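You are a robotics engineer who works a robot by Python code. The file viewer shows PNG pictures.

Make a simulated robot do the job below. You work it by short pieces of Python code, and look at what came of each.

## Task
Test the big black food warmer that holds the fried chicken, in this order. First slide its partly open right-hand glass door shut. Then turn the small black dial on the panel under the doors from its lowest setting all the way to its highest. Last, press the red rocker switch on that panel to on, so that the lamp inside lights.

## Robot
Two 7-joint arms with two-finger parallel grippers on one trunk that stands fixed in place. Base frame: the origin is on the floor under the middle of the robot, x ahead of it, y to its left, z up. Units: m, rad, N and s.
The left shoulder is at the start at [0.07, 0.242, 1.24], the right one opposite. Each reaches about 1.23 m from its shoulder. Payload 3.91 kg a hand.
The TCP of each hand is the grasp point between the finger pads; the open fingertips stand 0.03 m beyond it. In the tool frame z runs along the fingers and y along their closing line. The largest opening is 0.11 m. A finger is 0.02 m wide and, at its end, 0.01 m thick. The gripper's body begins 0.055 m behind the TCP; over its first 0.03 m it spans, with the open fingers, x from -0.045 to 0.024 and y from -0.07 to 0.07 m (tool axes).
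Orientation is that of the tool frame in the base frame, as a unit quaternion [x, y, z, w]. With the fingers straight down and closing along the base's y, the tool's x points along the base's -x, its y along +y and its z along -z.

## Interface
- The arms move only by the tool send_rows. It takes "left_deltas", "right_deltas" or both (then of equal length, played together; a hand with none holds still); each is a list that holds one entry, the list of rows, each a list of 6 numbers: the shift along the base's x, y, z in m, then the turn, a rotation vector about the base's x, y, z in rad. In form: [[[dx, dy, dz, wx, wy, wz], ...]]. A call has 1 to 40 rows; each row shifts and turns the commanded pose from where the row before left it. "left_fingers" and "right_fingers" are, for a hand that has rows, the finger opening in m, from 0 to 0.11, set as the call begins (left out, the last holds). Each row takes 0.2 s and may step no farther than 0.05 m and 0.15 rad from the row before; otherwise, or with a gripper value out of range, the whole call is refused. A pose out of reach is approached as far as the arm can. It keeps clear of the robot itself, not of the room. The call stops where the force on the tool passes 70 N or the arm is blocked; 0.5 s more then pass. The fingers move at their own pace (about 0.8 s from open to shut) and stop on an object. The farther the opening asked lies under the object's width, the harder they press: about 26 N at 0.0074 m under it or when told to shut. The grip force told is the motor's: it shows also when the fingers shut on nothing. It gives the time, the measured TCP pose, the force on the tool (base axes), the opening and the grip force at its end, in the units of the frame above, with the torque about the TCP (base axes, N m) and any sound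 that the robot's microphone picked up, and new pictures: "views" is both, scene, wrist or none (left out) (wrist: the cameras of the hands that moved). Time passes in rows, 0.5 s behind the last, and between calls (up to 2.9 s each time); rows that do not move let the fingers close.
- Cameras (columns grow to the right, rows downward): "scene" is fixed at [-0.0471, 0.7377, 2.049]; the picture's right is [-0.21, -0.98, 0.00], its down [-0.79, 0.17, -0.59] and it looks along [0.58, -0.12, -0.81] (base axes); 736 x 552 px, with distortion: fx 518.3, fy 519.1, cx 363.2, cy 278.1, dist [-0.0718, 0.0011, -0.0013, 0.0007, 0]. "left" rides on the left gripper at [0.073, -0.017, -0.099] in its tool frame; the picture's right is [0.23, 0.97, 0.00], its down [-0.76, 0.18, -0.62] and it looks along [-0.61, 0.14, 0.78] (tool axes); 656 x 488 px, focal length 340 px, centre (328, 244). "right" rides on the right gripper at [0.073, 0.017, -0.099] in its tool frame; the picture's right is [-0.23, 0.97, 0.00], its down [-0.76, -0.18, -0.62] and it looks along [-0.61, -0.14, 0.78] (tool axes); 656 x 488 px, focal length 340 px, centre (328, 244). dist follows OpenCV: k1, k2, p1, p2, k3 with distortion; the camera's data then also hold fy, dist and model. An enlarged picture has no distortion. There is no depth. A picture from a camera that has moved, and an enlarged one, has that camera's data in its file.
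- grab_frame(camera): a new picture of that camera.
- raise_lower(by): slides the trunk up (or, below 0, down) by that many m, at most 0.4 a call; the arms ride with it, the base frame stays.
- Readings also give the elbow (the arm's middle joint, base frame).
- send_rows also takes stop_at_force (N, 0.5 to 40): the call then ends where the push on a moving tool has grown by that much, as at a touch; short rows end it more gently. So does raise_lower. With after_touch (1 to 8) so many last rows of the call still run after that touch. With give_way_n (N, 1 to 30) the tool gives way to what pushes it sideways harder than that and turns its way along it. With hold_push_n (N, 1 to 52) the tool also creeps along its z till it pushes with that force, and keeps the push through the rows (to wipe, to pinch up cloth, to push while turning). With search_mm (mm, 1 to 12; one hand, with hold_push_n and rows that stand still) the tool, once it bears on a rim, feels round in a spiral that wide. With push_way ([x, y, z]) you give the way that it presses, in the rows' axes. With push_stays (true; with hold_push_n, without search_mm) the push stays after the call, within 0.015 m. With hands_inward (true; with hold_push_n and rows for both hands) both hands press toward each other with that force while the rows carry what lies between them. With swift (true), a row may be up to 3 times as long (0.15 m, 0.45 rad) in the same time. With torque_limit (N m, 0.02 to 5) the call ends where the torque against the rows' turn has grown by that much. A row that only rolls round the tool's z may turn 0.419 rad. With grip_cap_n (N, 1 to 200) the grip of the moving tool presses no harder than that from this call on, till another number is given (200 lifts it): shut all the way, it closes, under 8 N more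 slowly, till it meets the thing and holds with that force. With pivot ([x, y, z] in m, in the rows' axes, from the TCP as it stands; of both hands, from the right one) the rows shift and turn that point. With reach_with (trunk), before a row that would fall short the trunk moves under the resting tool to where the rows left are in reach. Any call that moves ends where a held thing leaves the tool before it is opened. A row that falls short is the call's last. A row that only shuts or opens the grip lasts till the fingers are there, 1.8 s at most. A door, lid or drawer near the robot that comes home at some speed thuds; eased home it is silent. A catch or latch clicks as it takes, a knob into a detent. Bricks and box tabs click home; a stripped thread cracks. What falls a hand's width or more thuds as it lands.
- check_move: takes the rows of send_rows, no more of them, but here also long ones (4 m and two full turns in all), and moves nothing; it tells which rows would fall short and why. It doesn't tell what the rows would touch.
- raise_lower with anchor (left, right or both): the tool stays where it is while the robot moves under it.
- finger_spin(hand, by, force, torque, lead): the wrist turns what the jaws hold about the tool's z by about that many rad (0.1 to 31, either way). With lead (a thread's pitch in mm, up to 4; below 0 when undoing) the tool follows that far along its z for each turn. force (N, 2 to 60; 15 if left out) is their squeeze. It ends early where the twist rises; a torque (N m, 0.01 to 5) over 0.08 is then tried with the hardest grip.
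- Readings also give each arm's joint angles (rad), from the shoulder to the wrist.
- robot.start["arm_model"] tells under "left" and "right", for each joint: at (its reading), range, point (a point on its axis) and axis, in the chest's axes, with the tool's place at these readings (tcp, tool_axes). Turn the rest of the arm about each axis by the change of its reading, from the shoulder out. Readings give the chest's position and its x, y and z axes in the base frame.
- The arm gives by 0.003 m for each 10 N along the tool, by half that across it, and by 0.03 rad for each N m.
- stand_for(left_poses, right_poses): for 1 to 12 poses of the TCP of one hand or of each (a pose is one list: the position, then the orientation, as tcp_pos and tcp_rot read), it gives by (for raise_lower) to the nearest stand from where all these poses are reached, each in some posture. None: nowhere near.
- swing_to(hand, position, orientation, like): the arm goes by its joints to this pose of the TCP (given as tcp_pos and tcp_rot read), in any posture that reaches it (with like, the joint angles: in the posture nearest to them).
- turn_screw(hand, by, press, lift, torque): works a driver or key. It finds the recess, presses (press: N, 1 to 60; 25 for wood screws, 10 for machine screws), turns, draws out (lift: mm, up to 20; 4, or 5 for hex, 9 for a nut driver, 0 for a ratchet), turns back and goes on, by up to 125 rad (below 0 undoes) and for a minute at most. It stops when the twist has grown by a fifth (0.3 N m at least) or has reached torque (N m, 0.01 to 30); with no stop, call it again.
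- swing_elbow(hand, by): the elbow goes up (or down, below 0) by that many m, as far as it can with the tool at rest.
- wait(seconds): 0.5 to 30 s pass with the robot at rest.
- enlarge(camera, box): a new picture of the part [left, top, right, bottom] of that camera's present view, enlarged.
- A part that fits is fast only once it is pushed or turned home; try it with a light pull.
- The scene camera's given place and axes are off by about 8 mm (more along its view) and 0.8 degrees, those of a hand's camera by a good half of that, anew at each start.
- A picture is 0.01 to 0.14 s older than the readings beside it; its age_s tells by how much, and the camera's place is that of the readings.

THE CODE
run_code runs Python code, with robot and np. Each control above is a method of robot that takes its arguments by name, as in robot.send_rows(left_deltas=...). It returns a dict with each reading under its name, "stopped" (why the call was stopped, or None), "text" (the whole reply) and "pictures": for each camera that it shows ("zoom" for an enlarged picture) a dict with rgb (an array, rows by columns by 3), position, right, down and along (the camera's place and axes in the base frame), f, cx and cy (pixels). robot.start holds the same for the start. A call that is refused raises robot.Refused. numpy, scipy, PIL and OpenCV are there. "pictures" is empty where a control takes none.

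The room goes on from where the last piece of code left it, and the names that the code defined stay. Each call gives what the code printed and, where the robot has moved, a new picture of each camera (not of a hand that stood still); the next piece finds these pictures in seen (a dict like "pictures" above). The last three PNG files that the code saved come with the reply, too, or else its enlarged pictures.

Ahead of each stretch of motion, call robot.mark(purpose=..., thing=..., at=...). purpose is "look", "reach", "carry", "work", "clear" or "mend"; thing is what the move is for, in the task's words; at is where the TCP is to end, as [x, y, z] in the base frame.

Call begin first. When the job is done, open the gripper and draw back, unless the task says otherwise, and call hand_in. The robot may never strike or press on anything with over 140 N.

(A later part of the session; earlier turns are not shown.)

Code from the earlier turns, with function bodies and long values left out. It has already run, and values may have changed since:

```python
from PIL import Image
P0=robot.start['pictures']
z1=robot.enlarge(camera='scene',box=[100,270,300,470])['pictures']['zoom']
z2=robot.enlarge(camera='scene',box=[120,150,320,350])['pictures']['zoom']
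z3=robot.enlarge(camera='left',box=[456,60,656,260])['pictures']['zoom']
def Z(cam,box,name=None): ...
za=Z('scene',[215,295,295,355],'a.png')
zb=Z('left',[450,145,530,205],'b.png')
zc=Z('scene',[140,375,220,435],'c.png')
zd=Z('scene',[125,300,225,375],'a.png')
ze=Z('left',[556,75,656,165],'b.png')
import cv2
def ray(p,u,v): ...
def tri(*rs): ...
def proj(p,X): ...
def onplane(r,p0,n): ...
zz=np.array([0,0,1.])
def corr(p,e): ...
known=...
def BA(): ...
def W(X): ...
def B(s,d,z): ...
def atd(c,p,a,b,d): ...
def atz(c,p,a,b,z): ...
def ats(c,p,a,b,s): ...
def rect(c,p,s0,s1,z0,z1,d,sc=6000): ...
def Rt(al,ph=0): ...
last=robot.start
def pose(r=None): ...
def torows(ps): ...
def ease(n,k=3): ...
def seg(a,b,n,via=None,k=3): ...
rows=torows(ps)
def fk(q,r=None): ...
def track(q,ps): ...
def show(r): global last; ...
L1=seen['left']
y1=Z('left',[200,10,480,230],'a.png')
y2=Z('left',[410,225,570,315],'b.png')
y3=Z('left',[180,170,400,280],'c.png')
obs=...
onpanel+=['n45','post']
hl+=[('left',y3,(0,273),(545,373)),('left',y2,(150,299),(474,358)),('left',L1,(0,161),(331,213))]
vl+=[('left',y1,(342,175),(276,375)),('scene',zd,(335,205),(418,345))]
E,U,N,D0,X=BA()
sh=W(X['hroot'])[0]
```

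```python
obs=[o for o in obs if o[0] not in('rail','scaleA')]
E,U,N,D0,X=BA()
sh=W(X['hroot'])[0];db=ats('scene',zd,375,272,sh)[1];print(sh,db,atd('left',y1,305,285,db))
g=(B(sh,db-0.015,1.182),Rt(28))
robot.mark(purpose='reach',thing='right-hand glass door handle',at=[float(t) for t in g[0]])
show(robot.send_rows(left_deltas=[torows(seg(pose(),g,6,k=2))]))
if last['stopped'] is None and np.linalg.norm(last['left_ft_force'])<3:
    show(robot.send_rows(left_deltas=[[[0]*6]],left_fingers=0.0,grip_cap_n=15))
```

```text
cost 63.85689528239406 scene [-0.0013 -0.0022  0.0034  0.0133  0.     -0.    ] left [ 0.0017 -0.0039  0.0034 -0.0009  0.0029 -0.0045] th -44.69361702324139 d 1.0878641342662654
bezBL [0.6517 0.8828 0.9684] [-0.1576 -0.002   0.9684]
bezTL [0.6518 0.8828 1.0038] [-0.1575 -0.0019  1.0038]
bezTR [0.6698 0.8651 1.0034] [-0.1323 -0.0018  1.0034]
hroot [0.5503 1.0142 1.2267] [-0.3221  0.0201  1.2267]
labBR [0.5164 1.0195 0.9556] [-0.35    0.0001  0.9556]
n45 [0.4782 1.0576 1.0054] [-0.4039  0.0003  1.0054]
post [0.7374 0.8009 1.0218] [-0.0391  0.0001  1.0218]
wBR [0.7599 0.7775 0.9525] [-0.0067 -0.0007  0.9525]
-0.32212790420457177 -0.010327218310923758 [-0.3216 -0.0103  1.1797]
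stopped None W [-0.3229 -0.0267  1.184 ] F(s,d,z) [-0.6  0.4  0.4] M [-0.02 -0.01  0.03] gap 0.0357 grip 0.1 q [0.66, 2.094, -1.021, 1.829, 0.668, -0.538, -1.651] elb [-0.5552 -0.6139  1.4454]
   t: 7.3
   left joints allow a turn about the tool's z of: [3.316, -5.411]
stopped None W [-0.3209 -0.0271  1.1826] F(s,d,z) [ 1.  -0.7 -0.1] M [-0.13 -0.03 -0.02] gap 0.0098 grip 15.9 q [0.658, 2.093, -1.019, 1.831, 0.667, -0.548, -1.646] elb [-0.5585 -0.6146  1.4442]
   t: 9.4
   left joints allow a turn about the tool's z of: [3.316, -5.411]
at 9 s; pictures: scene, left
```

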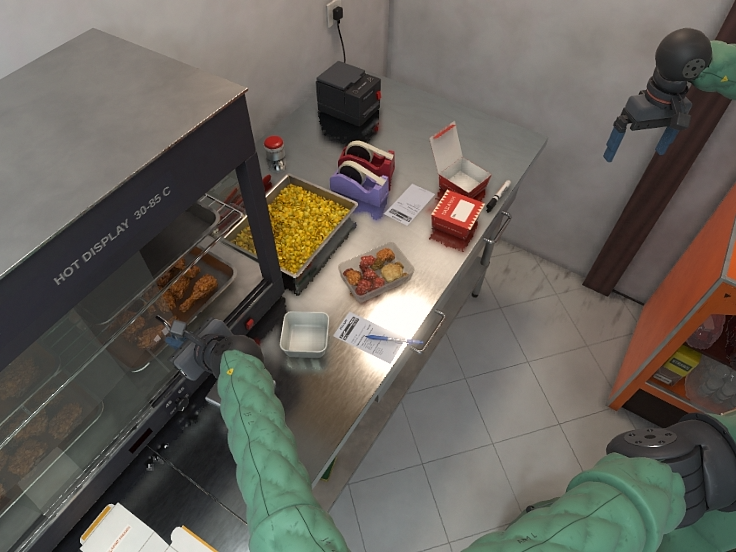

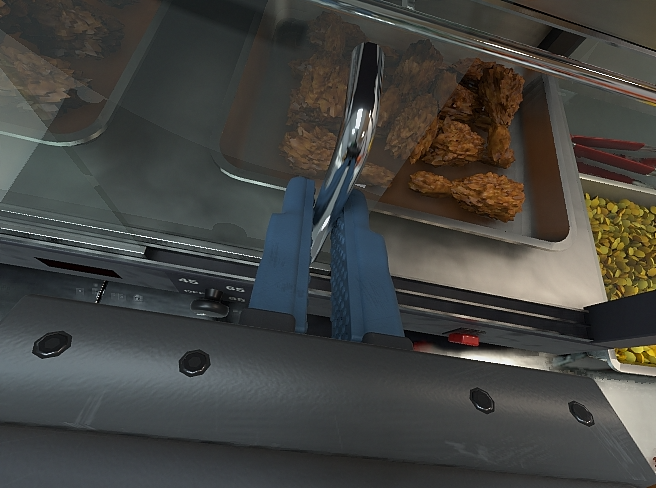

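```python
L2=seen['left']
y4=Z('left',[165,260,265,335],'a.png')
y5=Z('left',[430,310,500,362],'b.png')
p,q=pose()
robot.mark(purpose='work',thing='right-hand glass door',at=[float(t) for t in p+U*.252])
show(robot.send_rows(left_deltas=[torows(seg((p,q),(p+U*.232,q),14))],give_way_n=6))
if last['stopped'] is None and np.linalg.norm(last['left_ft_force'])<15:
    show(robot.send_rows(left_deltas=[[list(U*.003)+[0,0,0]]*11],stop_at_force=9))
```

```text
{'f': 2210.2, 'cx': 1063.3, 'cy': -104.1}
{'f': 3183.3, 'cx': -955.9, 'cy': -618.2}
stopped None W [-0.0904 -0.0277  1.1819] F(s,d,z) [-3.9 -1.   0.4] M [ 0.12 -0.01  0.11] gap 0.0098 grip 15.9 q [0.503, 1.74, -0.552, 1.909, 0.627, -1.065, -1.745] elb [-0.5052 -0.4913  1.3169]
   t: 12.7
   left joints allow a turn about the tool's z of: [2.443, -4.712]
stopped stopped in row 8 (left hand): the force on the tool changed by as much as was asked; the commanded pose now lies on the row's line, as far along as the tool got W [-0.0721 -0.0281  1.1822] F(s,d,z) [-2.2 -0.3  0. ] M [ 0.21 -0.11  0.06] gap 0.0098 grip 16.2 q [0.501, 1.677, -0.501, 1.908, 0.611, -1.127, -1.784] elb [-0.4923 -0.4746  1.2924]
   t: 14.9
   left joints allow a turn about the tool's z of: [2.443, -4.712]
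   stopped in row 8 (left hand): the force on the tool changed by as much as was asked; the commanded pose now lies on the row's line, as far along as the tool got
at 15 s; pictures: scene, left, a.png, b.png
```

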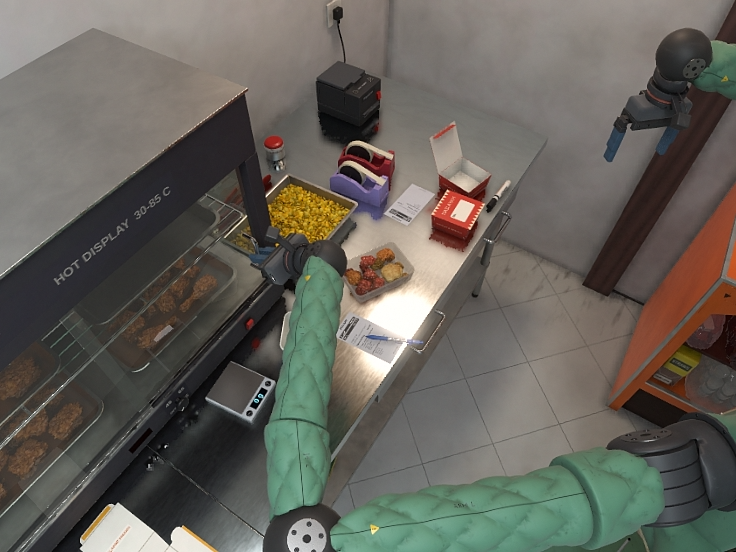

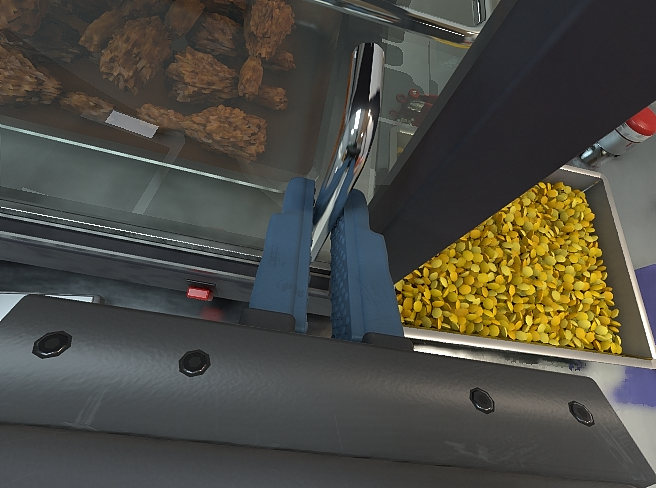

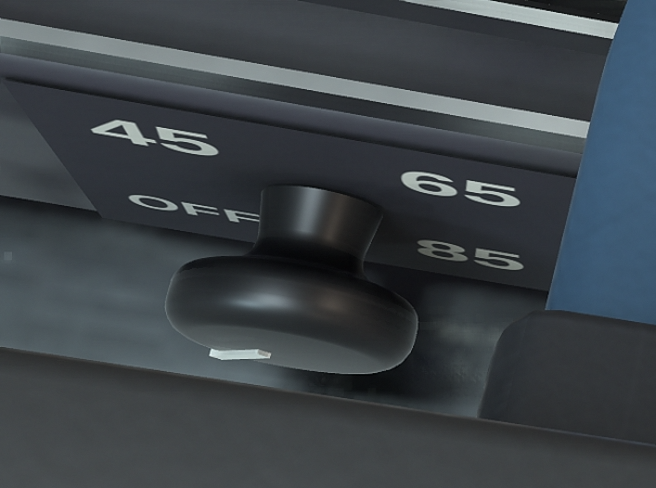

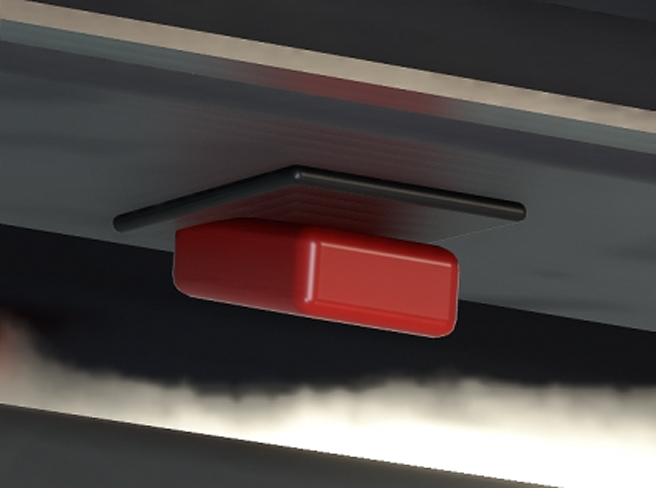

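```python
L3=seen['left']
y6=Z('left',[340,0,560,200],'a.png')
y7=Z('left',[165,265,235,317],'b.png')
y8=Z('scene',[205,165,305,315],'c.png')
```

```text
{'f': 828.8, 'cx': 30.3, 'cy': 595.4}
{'f': 3183.3, 'cx': 1527.5, 'cy': -196.5}
{'f': 1886.2, 'cx': 764.9, 'cy': 414.8}
at 15 s; pictures: a.png, b.png, c.png
```

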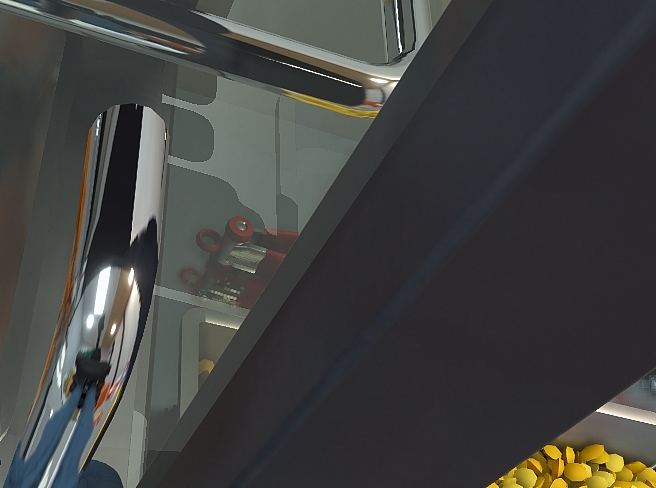

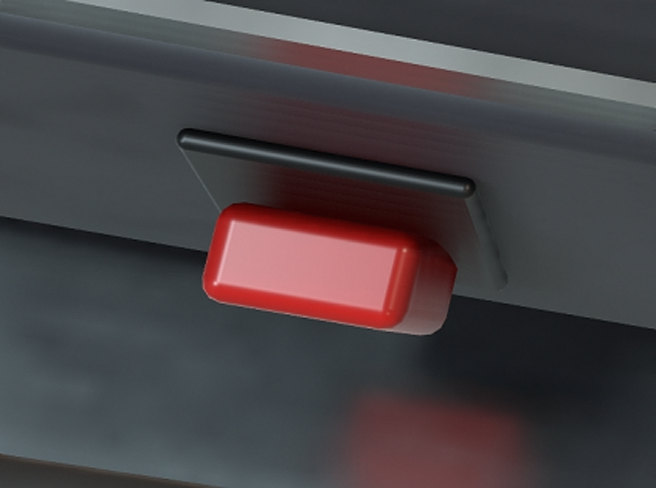

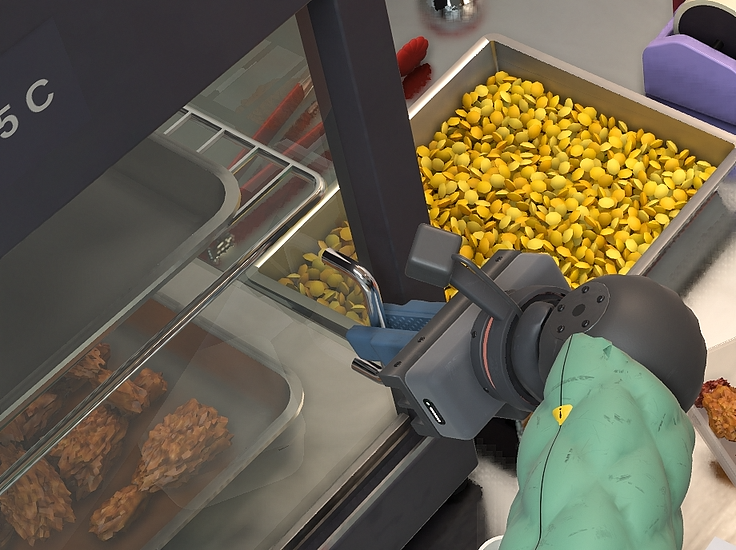

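```python
obs=[o for o in obs if o[0] not in('hroot',)]
obs+=[('bezTL','left',y5,297,174),('bezTR','left',y5,522,211),('bezBL','left',y5,118,225),('bezTL','left',y7,184,138),('bezTR','left',y7,469,187),
('n45','left',y4,155,139),('n65','left',y4,460,189),('n65','scene',zc,385,138),('n85','left',y4,470,255),('n85','left',ze,562,136),
('labBL','left',y4,100,217),('labBL','scene',zc,283,394),('labBL','left',y3,80,289),
('ptr','left',y4,268,356),('ptr','scene',zc,404,288),('ptr2','left',y4,212,355),('ptr2','scene',zc,393,322),
('swTL','left',y5,308,303),('swTL','left',y7,213,293),('swTL','scene',za,313,279),('swTL','left',zb,384,214),
('swTR','left',y5,450,328),('swTR','left',y7,393,321),('swTR','scene',za,353,234),('swTR','left',zb,300,252),
('swBL','left',y5,180,287),('swBL','left',zb,345,184),('swBL','scene',za,315,314)]
onpanel+=['n65','n85','labBL']
hl+=[('left',y7,(0,216),(655,329))]
E,U,N,D0,X=BA()
print('glass edge',atd('left',y6,490,0,.02),atd('left',y6,170,480,.02),'post',atd('left',y6,655,15,0),atd('left',y6,240,484,0))
for d in(-.017,-.02):
    a,b=atd('left',y4,165,295,d),atd('left',y4,418,330,d);print(a,b,(a+b)/2)
print('root',atd('left',y4,260,195,0),atd('left',y4,383,215,0))
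print('tcp',W(pose()[0]))
print('counter',(atd('scene',zc,385,138,0)[2]+atd('scene',zc,525,345,0)[2])/2)
sA=tri(ray(corr(z1,E['scene']),460,245),ray(corr(z3,E['left']),370,175),ray(corr(y3,E['left']),531,410));print(W(sA[0]),sA[1])
print('scale',[atz('scene',z1,*a,sA[0][2]) for a in[(460,245),(582,298),(516,405),(388,343)]])
```

```text
cost 73.48981388628755 scene [-0.0015 -0.0019  0.0039  0.0136  0.0004 -0.0003] left [ 0.0017 -0.0047  0.0036 -0.0019  0.0021 -0.0058] th -44.661208577509456 d 1.0877215999638792
bezBL [0.6518 0.882  0.9679] [-0.1564 -0.0022  0.9679]
bezTL [0.6523 0.8823 1.0025] [-0.1562 -0.0016  1.0025]
bezTR [0.67   0.8648 1.0024] [-0.1313 -0.0016  1.0024]
labBL [0.4664 1.0681 0.9563] [-0.4191 -0.0002  0.9563]
labBR [0.5165 1.0189 0.9544] [-0.3488  0.0001  0.9544]
n45 [0.4776 1.0569 1.0066] [-0.4032 -0.0003  1.0066]
n65 [0.5046 1.0303 1.0037] [-0.3653 -0.0002  1.0037]
n85 [0.5048 1.0302 0.9679] [-0.3651 -0.0001  0.9679]
post [0.7371 0.8014 1.022 ] [-0.0391  0.0004  1.022 ]
ptr [0.4744 1.0304 0.983 ] [-0.3869 -0.0213  0.983 ]
ptr2 [0.4687 1.0358 0.9774] [-0.3947 -0.0215  0.9774]
swBL [0.6503 0.8743 0.9733] [-0.152  -0.0087  0.9733]
swTL [0.6474 0.8707 0.9959] [-0.1516 -0.0133  0.9959]
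swTR [0.6586 0.8595 0.9957] [-0.1357 -0.0134  0.9957]
wBR [0.7605 0.7774 0.9514] [-0.0055 -0.0003  0.9514]
glass edge [-0.0396  0.02    1.2483] [-0.0377  0.02    1.1517] post [-0.0365  0.      1.26  ] [-0.037   0.      1.1845]
[-0.4001 -0.017   0.9905] [-0.3675 -0.017   0.9932] [-0.3838 -0.017   0.9919]
[-0.3968 -0.02    1.0064] [-0.3659 -0.02    1.009 ] [-0.3813 -0.02    1.0077]
root [-0.3934  0.      0.9818] [-0.3768  0.      0.9817]
tcp [-0.0715 -0.0279  1.1822]
counter 0.9375974290575572
[-0.2361 -0.0165  0.9512] [0.0014, 0.0004, 0.0012]
scale [array([-0.2355, -0.0179,  0.9512]), array([-0.2171, -0.1404,  0.9512]), array([-0.3214, -0.1547,  0.9512]), array([-0.3382, -0.0288,  0.9512])]
at 15 s; pictures: none, as the robot has not moved
```

```python
AL=35;G=B(-.384,-.016,.986);OFF=.0215
def dial(ph,back=0):
    q=Rt(AL,ph);return G-q.apply([0,0,OFF+back]),q
p,q=pose()
ret=(p-N*.04,q)
ps1=seg((p,q),ret,3,k=1.5)
pre=dial(-50,.04)
ps2=seg(ret,pre,15,via=B(-.17,-.15,1.15))
st=[dial(a) for a in np.linspace(-50,42,13)]
print(robot.check_move(left_deltas=[torows(ps1)+torows(ps2)+torows([pre]+st)])['text'])
print(np.linalg.norm(np.array(torows(ps2))[:,:3],axis=1).max())
track(last['left_joint angles'],ps2[::2]+st)
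for ph in(-55,-50,42,47):
    P,Q=dial(ph)
    pts=np.array([W(P+Q.apply([x,y,z])) for x in(-.024,.024) for y in(-.058,.058) for z in(-.055,-.1)]);print(ph,pts[pts[:,2].argmin()])
```

```text
every row is in reach
0.041769034158502895
[ 0.49  1.73 -0.54  1.98  0.61 -1.14 -1.71] elbow [-0.5  -0.49  1.31]
[ 0.51  1.79 -0.6   2.    0.62 -1.06 -1.61] elbow [-0.51 -0.5   1.34]
[ 0.57  1.91 -0.77  2.05  0.61 -0.87 -1.41] elbow [-0.53 -0.54  1.39]
[ 0.66  2.   -0.96  2.06  0.54 -0.67 -1.22] elbow [-0.55 -0.58  1.41]
[ 0.79  2.04 -1.17  2.02  0.42 -0.48 -1.05] elbow [-0.57 -0.61  1.4 ]
[ 0.98  2.06 -1.4   1.94  0.3  -0.28 -0.91] elbow [-0.6  -0.64  1.37]
[ 1.21  2.06 -1.63  1.81  0.22 -0.07 -0.82] elbow [-0.62 -0.66  1.32]
[ 1.37  2.05 -1.78  1.67  0.21  0.09 -0.8 ] elbow [-0.62 -0.67  1.28]
[ 1.43  1.98 -1.84  1.58  0.22  0.11 -0.81] elbow [-0.61 -0.63  1.26]
[ 1.28  1.97 -1.74  1.6   0.17  0.05 -0.81] elbow [-0.6  -0.62  1.29]
[ 1.1   1.97 -1.62  1.63  0.14 -0.02 -0.83] elbow [-0.59 -0.61  1.32]
[ 0.92  1.97 -1.5   1.65  0.13 -0.09 -0.86] elbow [-0.58 -0.6   1.35]
[ 0.74  1.97 -1.38  1.67  0.14 -0.17 -0.9 ] elbow [-0.56 -0.58  1.38]
[ 0.57  1.99 -1.28  1.69  0.17 -0.24 -0.97] elbow [-0.54 -0.57  1.4 ]
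[ 0.43  2.   -1.18  1.7   0.2  -0.32 -1.04] elbow [-0.53 -0.55  1.42]
[ 0.3   2.02 -1.1   1.72  0.23 -0.41 -1.12] elbow [-0.51 -0.54  1.44]
[ 0.2   2.03 -1.03  1.73  0.27 -0.49 -1.21] elbow [-0.49 -0.53  1.45]
[ 0.1   2.04 -0.97  1.74  0.29 -0.58 -1.29] elbow [-0.47 -0.51  1.46]
[ 0.02  2.05 -0.92  1.75  0.31 -0.67 -1.37] elbow [-0.46 -0.5   1.46]
[-0.06  2.06 -0.86  1.76  0.33 -0.76 -1.45] elbow [-0.44 -0.49  1.47]
[-0.13  2.06 -0.82  1.76  0.33 -0.85 -1.53] elbow [-0.43 -0.48  1.47]
-55 [-0.4371 -0.0924  0.9524]
-50 [-0.4398 -0.0924  0.9571]
42 [-0.3247 -0.0924  0.9652]
47 [-0.3267 -0.0924  0.9601]
at 15 s; pictures: scene
```

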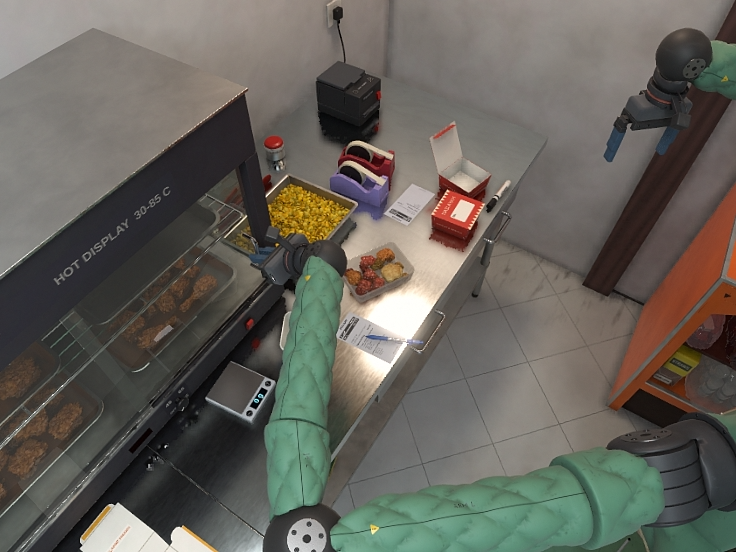

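```python
robot.mark(purpose='clear',thing='right-hand glass door handle',at=[float(t) for t in ret[0]])
show(robot.send_rows(left_deltas=[[[0]*6]+torows(ps1)],left_fingers=0.024))
if last['stopped'] is None:
    robot.mark(purpose='reach',thing='small black dial',at=[float(t) for t in dial(-50)[0]])
    show(robot.send_rows(left_deltas=[torows(seg(pose(),pre,15,via=B(-.17,-.15,1.15)))],left_fingers=0.048))
    y9=Z('left',[230,100,450,270],'a.png')
    y10=Z('scene',[130,370,230,450],'b.png')
    y11=Z('scene',[225,225,305,305],'c.png')
```

```text
stopped None W [-0.0694 -0.0659  1.1823] F(s,d,z) [ 0.3  0.6 -0.1] M [ 0.01 -0.01  0.02] gap 0.0239 grip 0.1 q [0.501, 1.756, -0.552, 2.0, 0.604, -1.121, -1.681] elb [-0.5031 -0.4923  1.327 ]
   t: 16.8
   left joints allow a turn about the tool's z of: [2.443, -4.712]
stopped None W [-0.4114 -0.0667  1.0091] F(s,d,z) [-0.3 -0.4 -0.4] M [ 0.01  0.01 -0.02] gap 0.0481 grip 0.1 q [1.375, 2.072, -1.789, 1.667, 0.222, 0.124, -0.815] elb [-0.6253 -0.6742  1.281 ]
   t: 20.3
   left joints allow a turn about the tool's z of: [3.491, -4.712]
{'f': 975.1, 'cx': 293.6, 'cy': 413.4}
{'f': 3405.5, 'cx': 1595.3, 'cy': -608.1}
{'f': 3550.4, 'cx': 1043.7, 'cy': 364.9}
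at 20 s; pictures: scene, left, a.png, b.png, c.png
```

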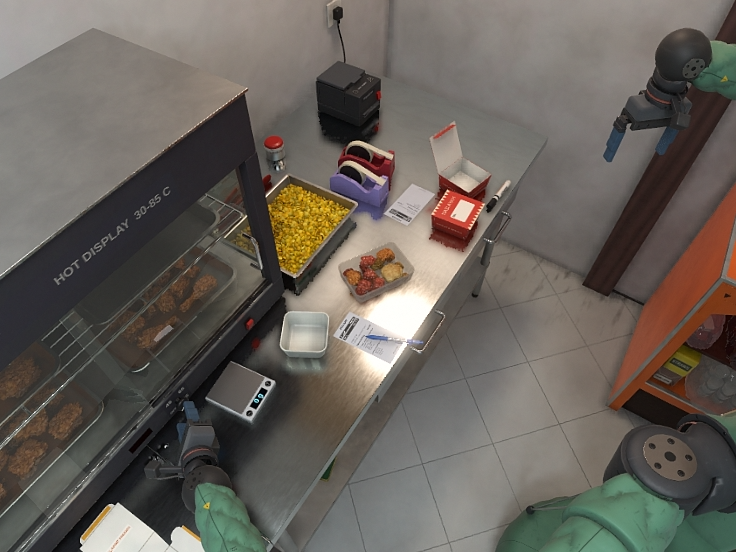

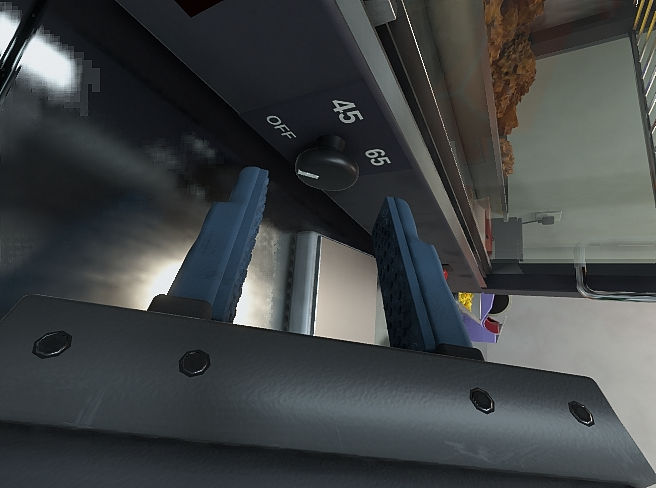

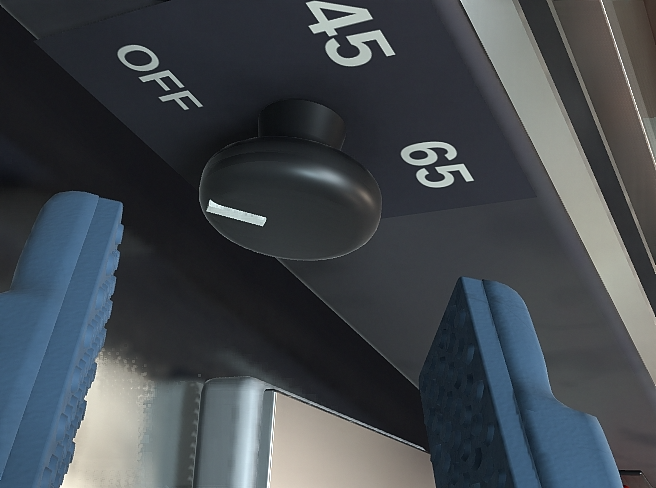

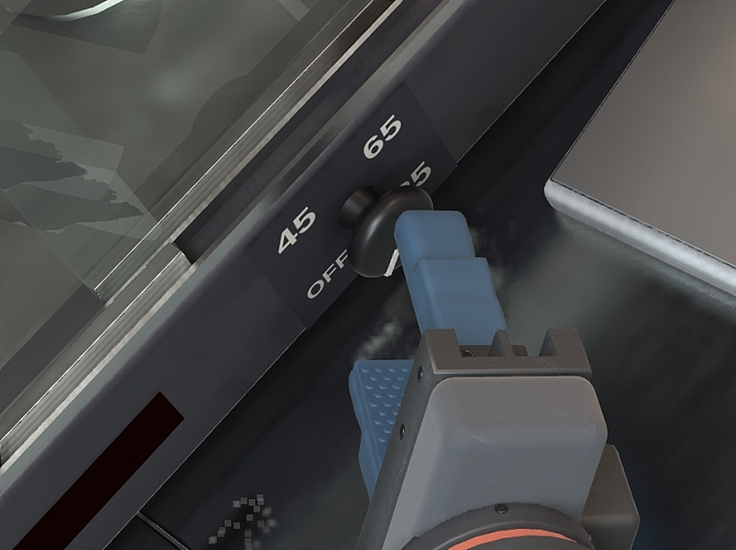

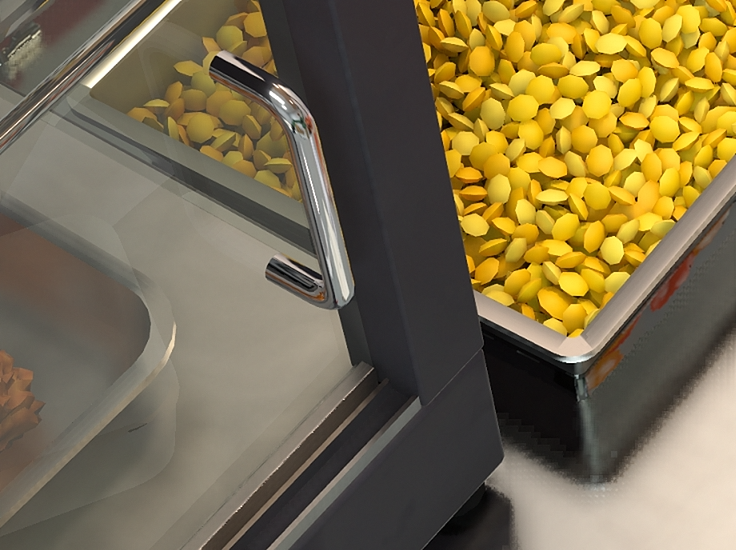

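```python
obs+=[('n65','left',y9,437,165),('n45','left',y9,348,32),('ptr','left',y9,263,221),('ptr2','left',y9,209,207),('labBL','left',y9,36,41),
('nOFF','left',y9,161,80),('nOFF','scene',zc,313,321),('labTR','left',y9,538,197),('labTR','scene',zc,413,63)]
onpanel+=['nOFF','labTR']
P,Q=pose()
known+=[('left',y9,124,203,P+Q.apply([.01,-.024,.03])),('left',y9,460,277,P+Q.apply([.01,.024,.03]))]
E,U,N,D0,X=BA()
c=np.mean([X[k] for k in('n45','n65','n85','nOFF')],axis=0);print('c',W(c),'G old',W(G))
for d in(-.015,-.017):
    a,b=atd('left',y9,200,182,d),atd('left',y9,381,213,d);print(a,b,(a+b)/2,np.linalg.norm(a-b))
print('stem',(atd('left',y9,259,114,0)+atd('left',y9,347,130,0))/2)
q=corr(y9,E['left']);print([proj(q,P+Q.apply([x,y,.03])) for x in(.01,-.01) for y in(-.024,.024)])
print('rot err',(Q*pre[1].inv()).as_rotvec(),P-pre[0])
```

```text
cost 75.60771311284115 scene [-0.0017 -0.002   0.0041  0.0135  0.0006 -0.0001] left [ 0.0014 -0.0046  0.0037 -0.0019  0.0028 -0.006 ] th -44.639774503181215 d 1.0875894610657502
bezBL [0.6517 0.882  0.968 ] [-0.156  -0.0021  0.968 ]
bezTL [0.6523 0.8823 1.0025] [-0.1559 -0.0015  1.0025]
bezTR [0.67   0.8648 1.0024] [-0.1309 -0.0015  1.0024]
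labBL [0.4663 1.0679 0.9561] [-0.4186 -0.0001  0.9561]
labBR [0.5164 1.0187 0.9549] [-0.3483  0.0001  0.9549]
labTR [0.5158 1.0186 1.0208] [-0.3487 -0.0004  1.0208]
n45 [0.4775 1.0569 1.0064] [-0.4028 -0.      1.0064]
n65 [0.5043 1.0297 1.0063] [-0.3647 -0.0005  1.0063]
n85 [0.5047 1.0301 0.9682] [-0.3647 -0.      0.9682]
nOFF [0.4774 1.0568 0.9704] [-0.4028 -0.0002  0.9704]
post [0.737  0.8014 1.0222] [-0.0388  0.0005  1.0222]
ptr [0.4745 1.0304 0.9847] [-0.3864 -0.0211  0.9847]
ptr2 [0.4687 1.0355 0.9787] [-0.3941 -0.0214  0.9787]
swBL [0.6503 0.8743 0.9734] [-0.1516 -0.0085  0.9734]
swTL [0.6474 0.8707 0.9959] [-0.1512 -0.0132  0.9959]
swTR [0.6586 0.8596 0.9958] [-0.1354 -0.0132  0.9958]
wBR [0.7603 0.7774 0.9517] [-0.0052 -0.0002  0.9517]
c [-0.3838 -0.0002  0.9878] G old [-0.3836 -0.0157  0.986 ]
[-0.3926 -0.015   0.9746] [-0.3743 -0.015   1.001 ] [-0.3835 -0.015   0.9878] 0.03215032728860327
[-0.3954 -0.017   0.9769] [-0.3776 -0.017   1.0027] [-0.3865 -0.017   0.9898] 0.03139187476223429
stem [-0.3839 -0.      0.9882]
[array([129.2932, 206.4635]), array([453.7631, 276.0536]), array([112.1864, 322.7004]), array([412.1187, 381.7115])]
rot err [-0.001   0.0007 -0.0043] [-0.0005  0.      0.0004]
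at 20 s; pictures: none, as the robot has not moved
```

```python
G=B(-.3837,-.0155,.9877);OFF=.022
robot.mark(purpose='reach',thing='small black dial',at=[float(t) for t in dial(-50)[0]])
show(robot.send_rows(left_deltas=[torows(seg(pose(),dial(-50),5,k=1.5))],stop_at_force=6))
if last['stopped'] is None:
    show(robot.send_rows(left_deltas=[[[0]*6]],left_fingers=0.0,grip_cap_n=18))
    P,Q=pose();print((Q*dial(-50)[1].inv()).as_rotvec(),W(P)-W(dial(-50)[0]))
    Z('left',[230,100,450,270],'a.png');Z('scene',[140,375,220,435],'b.png')
```

```text
stopped None W [-0.3973 -0.0345  0.995 ] F(s,d,z) [ 0.1 -0.1 -0.4] M [ 0.01  0.02 -0.03] gap 0.0481 grip 0.1 q [1.407, 2.004, -1.815, 1.606, 0.225, 0.11, -0.813] elb [-0.6129 -0.6392  1.2609]
   t: 22.4
   left joints allow a turn about the tool's z of: [3.491, -4.712]
stopped None W [-0.3952 -0.0353  0.9992] F(s,d,z) [0.9 0.5 4.1] M [-0.04 -0.04  0.09] gap 0.0318 grip 15.3 q [1.417, 2.005, -1.82, 1.606, 0.223, 0.108, -0.82] elb [-0.6157 -0.6442  1.2591]
   t: 23.8
   left joints allow a turn about the tool's z of: [3.491, -4.712]
[ 0.0029 -0.0022  0.0002] [-0.0018 -0.0018  0.0034]
{'f': 975.1, 'cx': 293.6, 'cy': 413.4}
{'f': 4547.0, 'cx': 2003.7, 'cy': -857.2}
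at 24 s; pictures: scene, left, a.png, b.png
```

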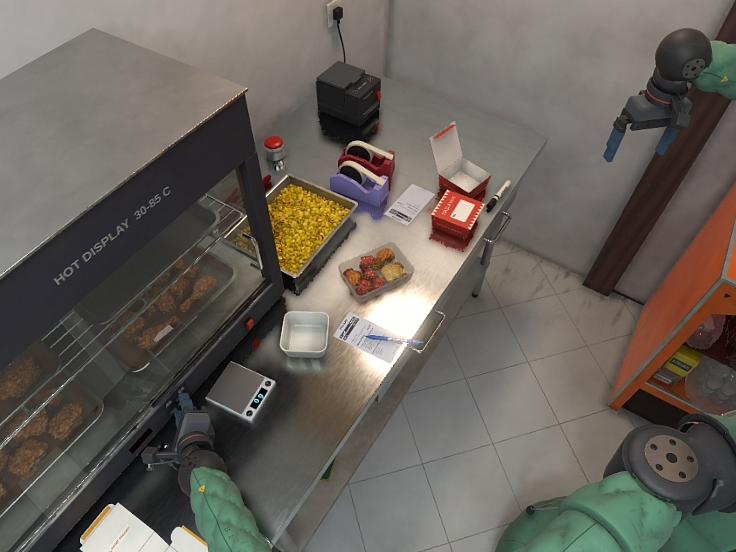

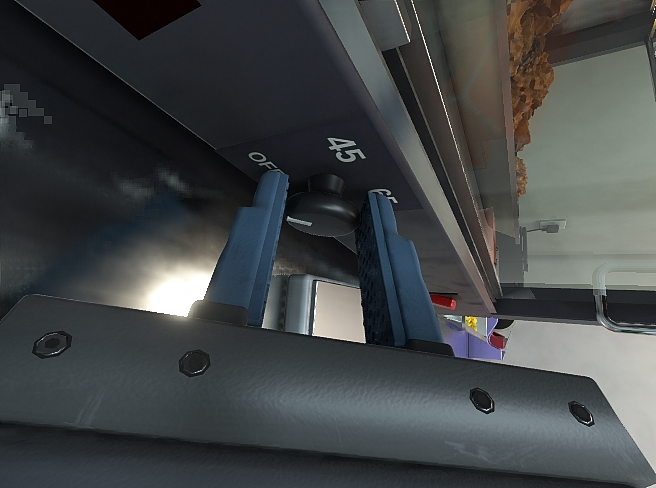

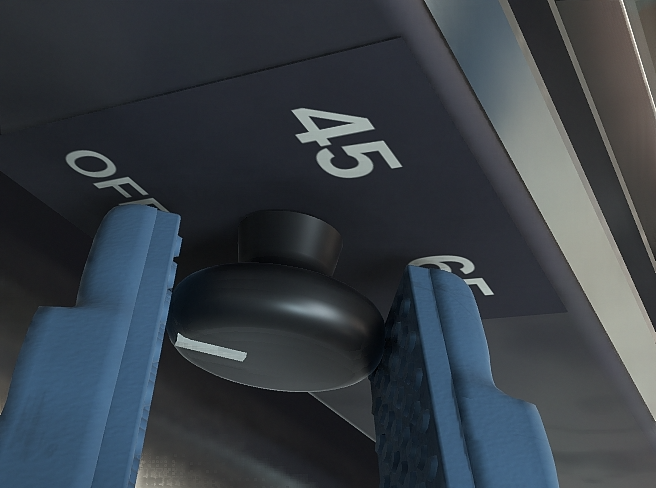

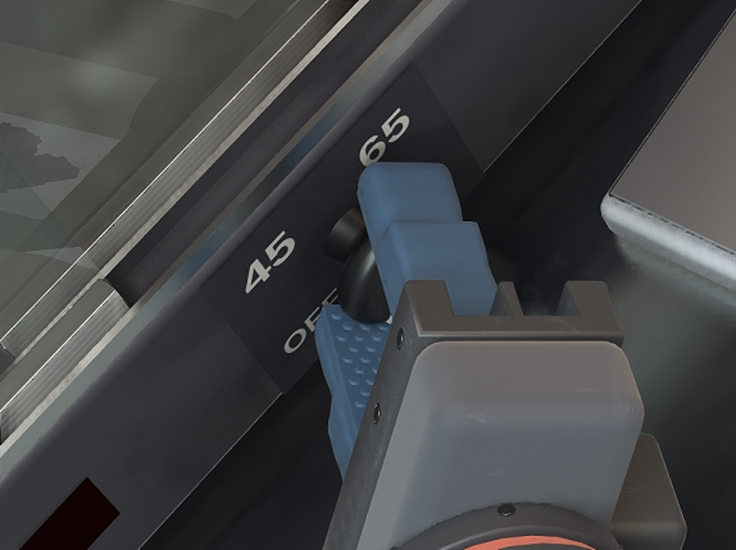

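```python
def arc(a,b,n=13,k=2):
    return torows([dial(a+(b-a)*t) for t in ease(n,k)])
def phi():
    P,Q=pose();y=Q.apply([0,1,0]);return np.degrees(np.arctan2(-y[2],y@U)),W(P+Q.apply([0,0,OFF]))
robot.mark(purpose='work',thing='small black dial',at=[float(t) for t in dial(41)[0]])
show(robot.send_rows(left_deltas=[arc(-50,41)],torque_limit=0.6))
print(phi())
ya=Z('left',[230,100,450,270],'a.png');yb=Z('scene',[140,365,260,455],'b.png')
```

```text
stopped None W [-0.3732 -0.0343  0.9989] F(s,d,z) [10.8  0.6  1.9] M [ 0.06 -0.1  -0.22] gap 0.0317 grip 15.5 q [0.201, 1.984, -0.979, 1.794, 0.316, -0.89, -1.702] elb [-0.4886 -0.5173  1.4315]
   t: 27.0
   left joints allow a turn about the tool's z of: [2.618, -5.236]
(np.float64(40.829243466839685), array([-0.3813, -0.0161,  0.9895]))
{'f': 975.1, 'cx': 293.6, 'cy': 413.4}
{'f': 3037.0, 'cx': 1342.6, 'cy': -511.5}
at 27 s; pictures: scene, left, a.png, b.png
```

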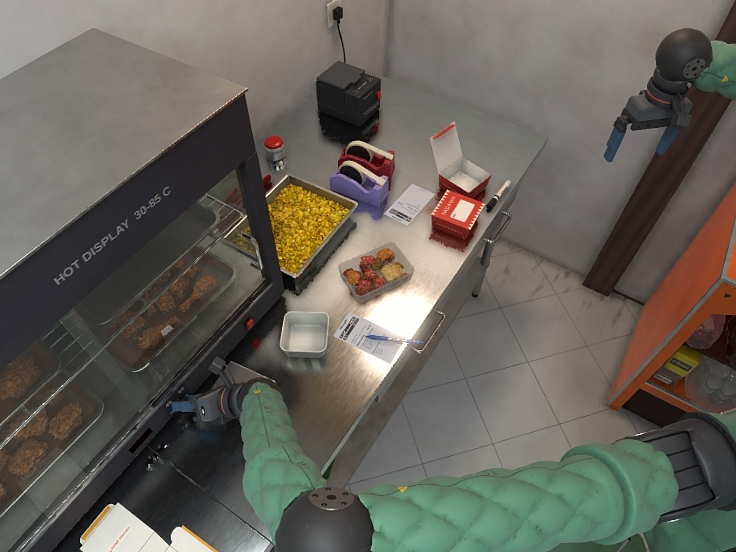

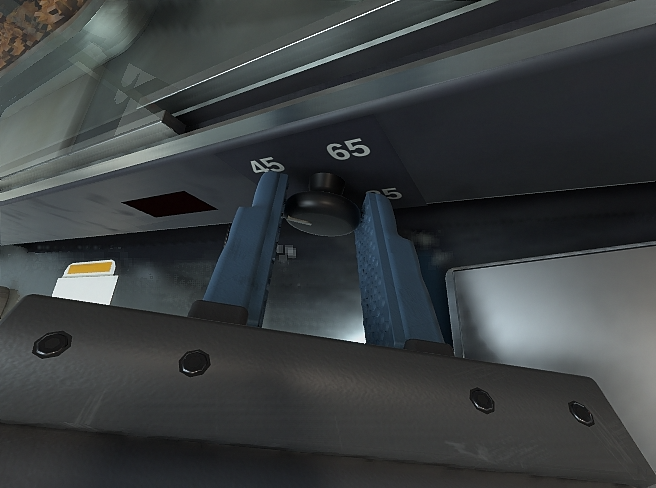

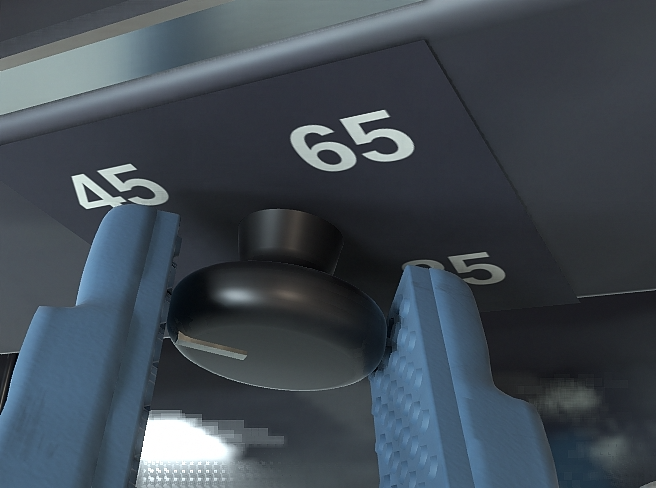

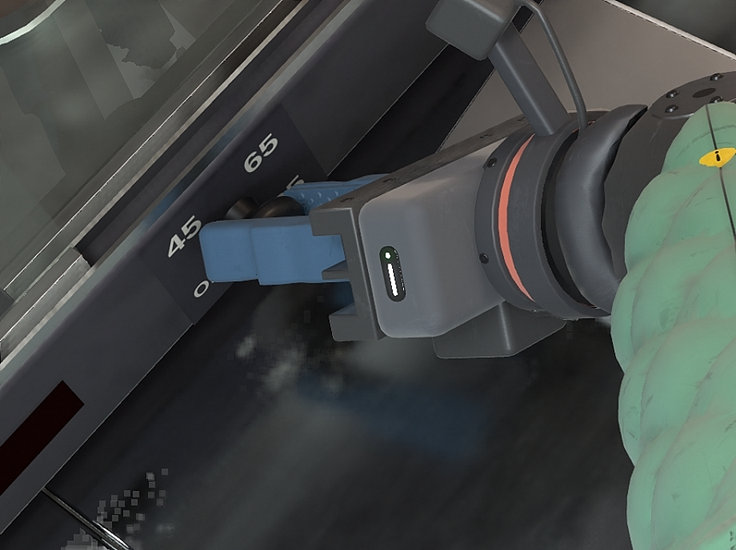

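```python
def back(a,b,shift):
    rows=np.array(arc(a,b));rows[:,:3]+=shift/len(rows)
    robot.mark(purpose='reach',thing='small black dial',at=[float(t) for t in dial(b)[0]])
    show(robot.send_rows(left_deltas=[[[0]*6]+rows.tolist()],left_fingers=0.044));print(phi())
    if last['stopped'] is None:
        show(robot.send_rows(left_deltas=[[[0]*6]],left_fingers=0.0));print(phi())
back(41,-50,U*.0014+zz*.0004)
if last['stopped'] is None and np.linalg.norm(last['left_ft_force'])<12 and last['left_finger_gap']>.029:
    robot.mark(purpose='work',thing='small black dial',at=[float(t) for t in dial(41)[0]])
    show(robot.send_rows(left_deltas=[arc(-50,41)],torque_limit=0.6));print(phi())
ya=Z('left',[230,100,450,270],'a.png')
```

```text
stopped None W [-0.394  -0.0333  0.9952] F(s,d,z) [ 0.6 -1.1  0.6] M [-0.05 -0.02  0.02] gap 0.0435 grip 0.0 q [1.403, 2.002, -1.813, 1.609, 0.3, 0.105, -0.892] elb [-0.6149 -0.641   1.2615]
   t: 31.3
   left joints allow a turn about the tool's z of: [3.491, -4.712]
(np.float64(-49.71136920018566), array([-0.3843, -0.0152,  0.9871]))
stopped None W [-0.3933 -0.0341  0.9971] F(s,d,z) [-2.   3.1  0.4] M [ 0.04  0.04 -0.04] gap 0.0317 grip 15.7 q [1.396, 2.002, -1.81, 1.609, 0.3, 0.105, -0.89] elb [-0.6137 -0.6411  1.263 ]
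   t: 32.5
   left joints allow a turn about the tool's z of: [3.491, -4.712]
(np.float64(-49.73929371848002), array([-0.3837, -0.0161,  0.989 ]))
stopped None W [-0.3745 -0.0354  0.9974] F(s,d,z) [ 4.9  1.7 -4.7] M [ 0.12 -0.08  0.07] gap 0.0317 grip 15.5 q [0.232, 1.976, -0.99, 1.794, 0.33, -0.904, -1.737] elb [-0.4947 -0.521   1.4216]
   t: 35.5
   left joints allow a turn about the tool's z of: [2.618, -6.283]
(np.float64(40.983596545978465), array([-0.3826, -0.0173,  0.9879]))
{'f': 975.1, 'cx': 293.6, 'cy': 413.4}
at 35 s; pictures: scene, a.png
```

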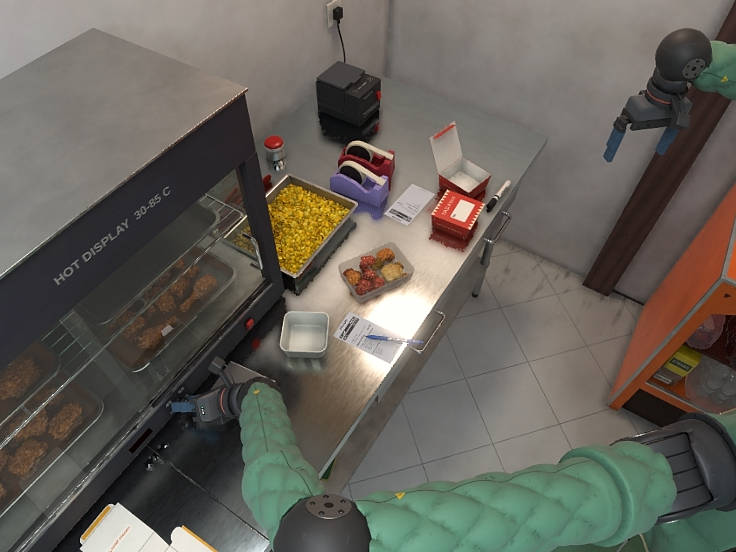

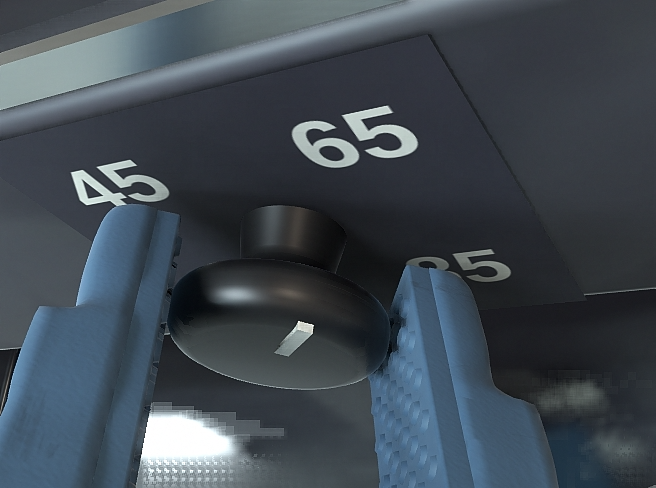

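```python
back(41,-52,U*.0003-zz*.0002)
if last['stopped'] is None and np.linalg.norm(last['left_ft_force'])<12 and last['left_finger_gap']>.029:
    robot.mark(purpose='work',thing='small black dial',at=[float(t) for t in dial(38)[0]])
    angs=[-52,-49.5,-43,-35,-27,-19,-11,-3,5,13,20,26,30,33,35,37,38.5,40,41.5,43,44]
    show(robot.send_rows(left_deltas=[torows([dial(a) for a in angs])],torque_limit=0.28));print(phi())
ya=Z('left',[230,100,450,270],'a.png')
```

```text
stopped None W [-0.394  -0.035   0.9949] F(s,d,z) [-0.5 -0.5  0.1] M [-0.01  0.01 -0.01] gap 0.0436 grip 0.1 q [1.429, 2.005, -1.829, 1.607, 0.337, 0.115, -0.908] elb [-0.6122 -0.6405  1.2568]
   t: 39.8
   left joints allow a turn about the tool's z of: [3.491, -4.712]
(np.float64(-51.87378909294773), array([-0.3841, -0.0169,  0.9872]))
stopped None W [-0.3945 -0.0348  0.9947] F(s,d,z) [ 0.8 -1.7 -0.7] M [ 0.02  0.01 -0.01] gap 0.0314 grip 15.7 q [1.415, 2.004, -1.822, 1.606, 0.337, 0.12, -0.902] elb [-0.6147 -0.642   1.2609]
   t: 41.2
   left joints allow a turn about the tool's z of: [3.491, -4.712]
(np.float64(-51.7270461277075), array([-0.3847, -0.0168,  0.9869]))
stopped stopped in row 17 (left hand): the torque grew by the amount asked; the commanded pose is now the measured one W [-0.3755 -0.0357  0.9983] F(s,d,z) [ 1.8 -1.1 -0.3] M [ 0.17 -0.    0.13] gap 0.0314 grip 15.5 q [0.25, 1.984, -1.005, 1.791, 0.344, -0.845, -1.679] elb [-0.4956 -0.5241  1.4257]
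   t: 44.9
   left joints allow a turn about the tool's z of: [2.618, -6.109]
   stopped in row 17 (left hand): the torque grew by the amount asked; the commanded pose is now the measured one
(np.float64(36.31121698838777), array([-0.383 , -0.0176,  0.9882]))
{'f': 975.1, 'cx': 293.6, 'cy': 413.4}
at 45 s; pictures: scene, left, a.png
```

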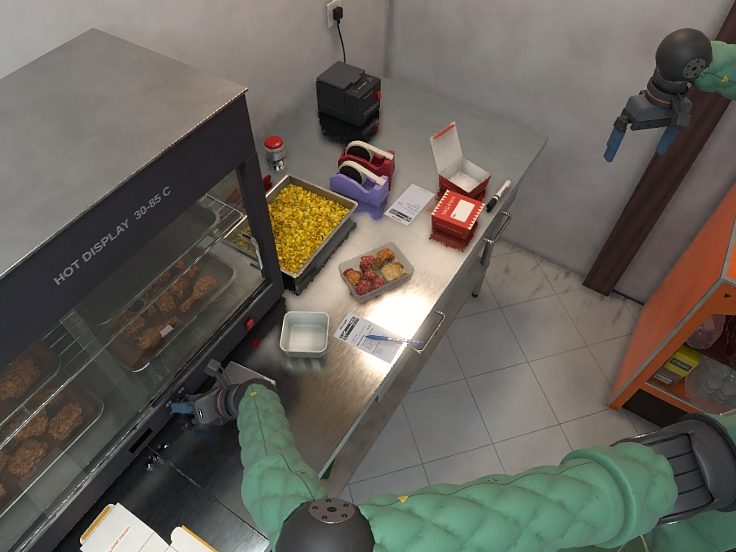

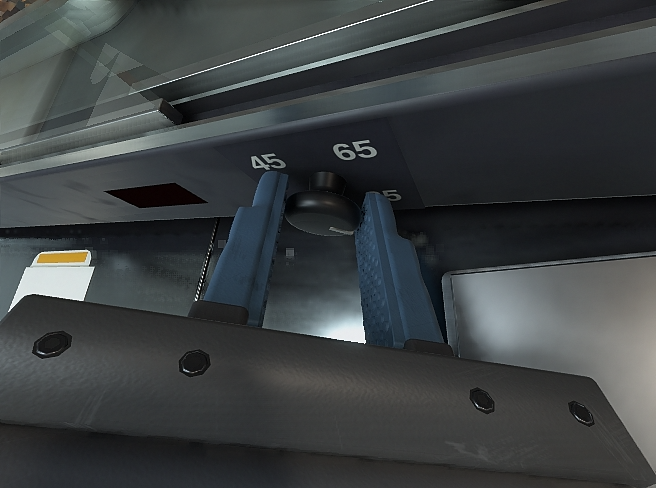

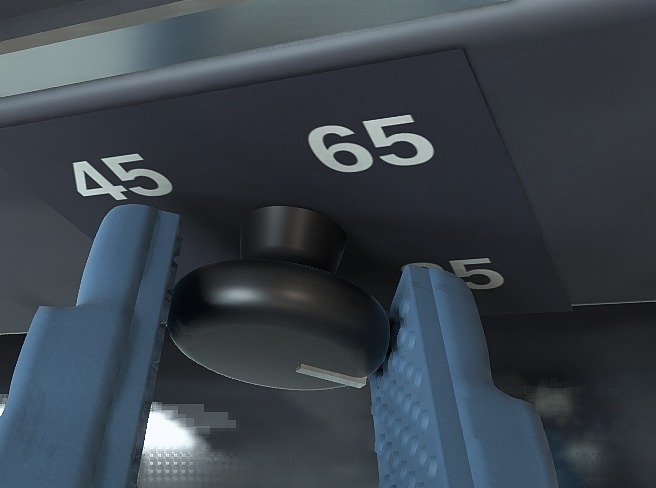

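```python
a,b=atd('left',ya,298,369,-.0213),atd('left',ya,364,385,-.0213);print('pointer',np.degrees(np.arctan2((b-a)[0],(b-a)[2])))
yd=Z('scene',[260,295,350,365],'a.png')
Image.fromarray(cv2.resize(P0['left']['rgb'][60:190,365:500],None,fx=5,fy=5,interpolation=cv2.INTER_CUBIC)).save('b.png')
def top(c,p,z,s0=-.25,s1=.05,d0=-.28,d1=.02,sc=1200):
    q=corr(p,E[c]);ss,dd=np.meshgrid(np.arange(s0,s1,1/sc),np.arange(d1,d0,-1/sc))
    Y=ss[...,None]*U+N*(dd[...,None]+D0)+z*zz-q['position'];w=Y@q['along']
    return cv2.remap(p['rgb'],(q['cx']+q['f']*(Y@q['right'])/w).astype('f4'),(q['cy']+q['f']*(Y@q['down'])/w).astype('f4'),cv2.INTER_LINEAR)
Image.fromarray(np.hstack([top('scene',yd,z)//2+top('left',P0['left'],z)//2 for z in(.965,.985,1.005)])).save('c.png')
```

```text
pointer 133.55140890955286
{'f': 4054.4, 'cx': 825.7, 'cy': -132.4}
at 45 s; pictures: a.png, b.png, c.png
```

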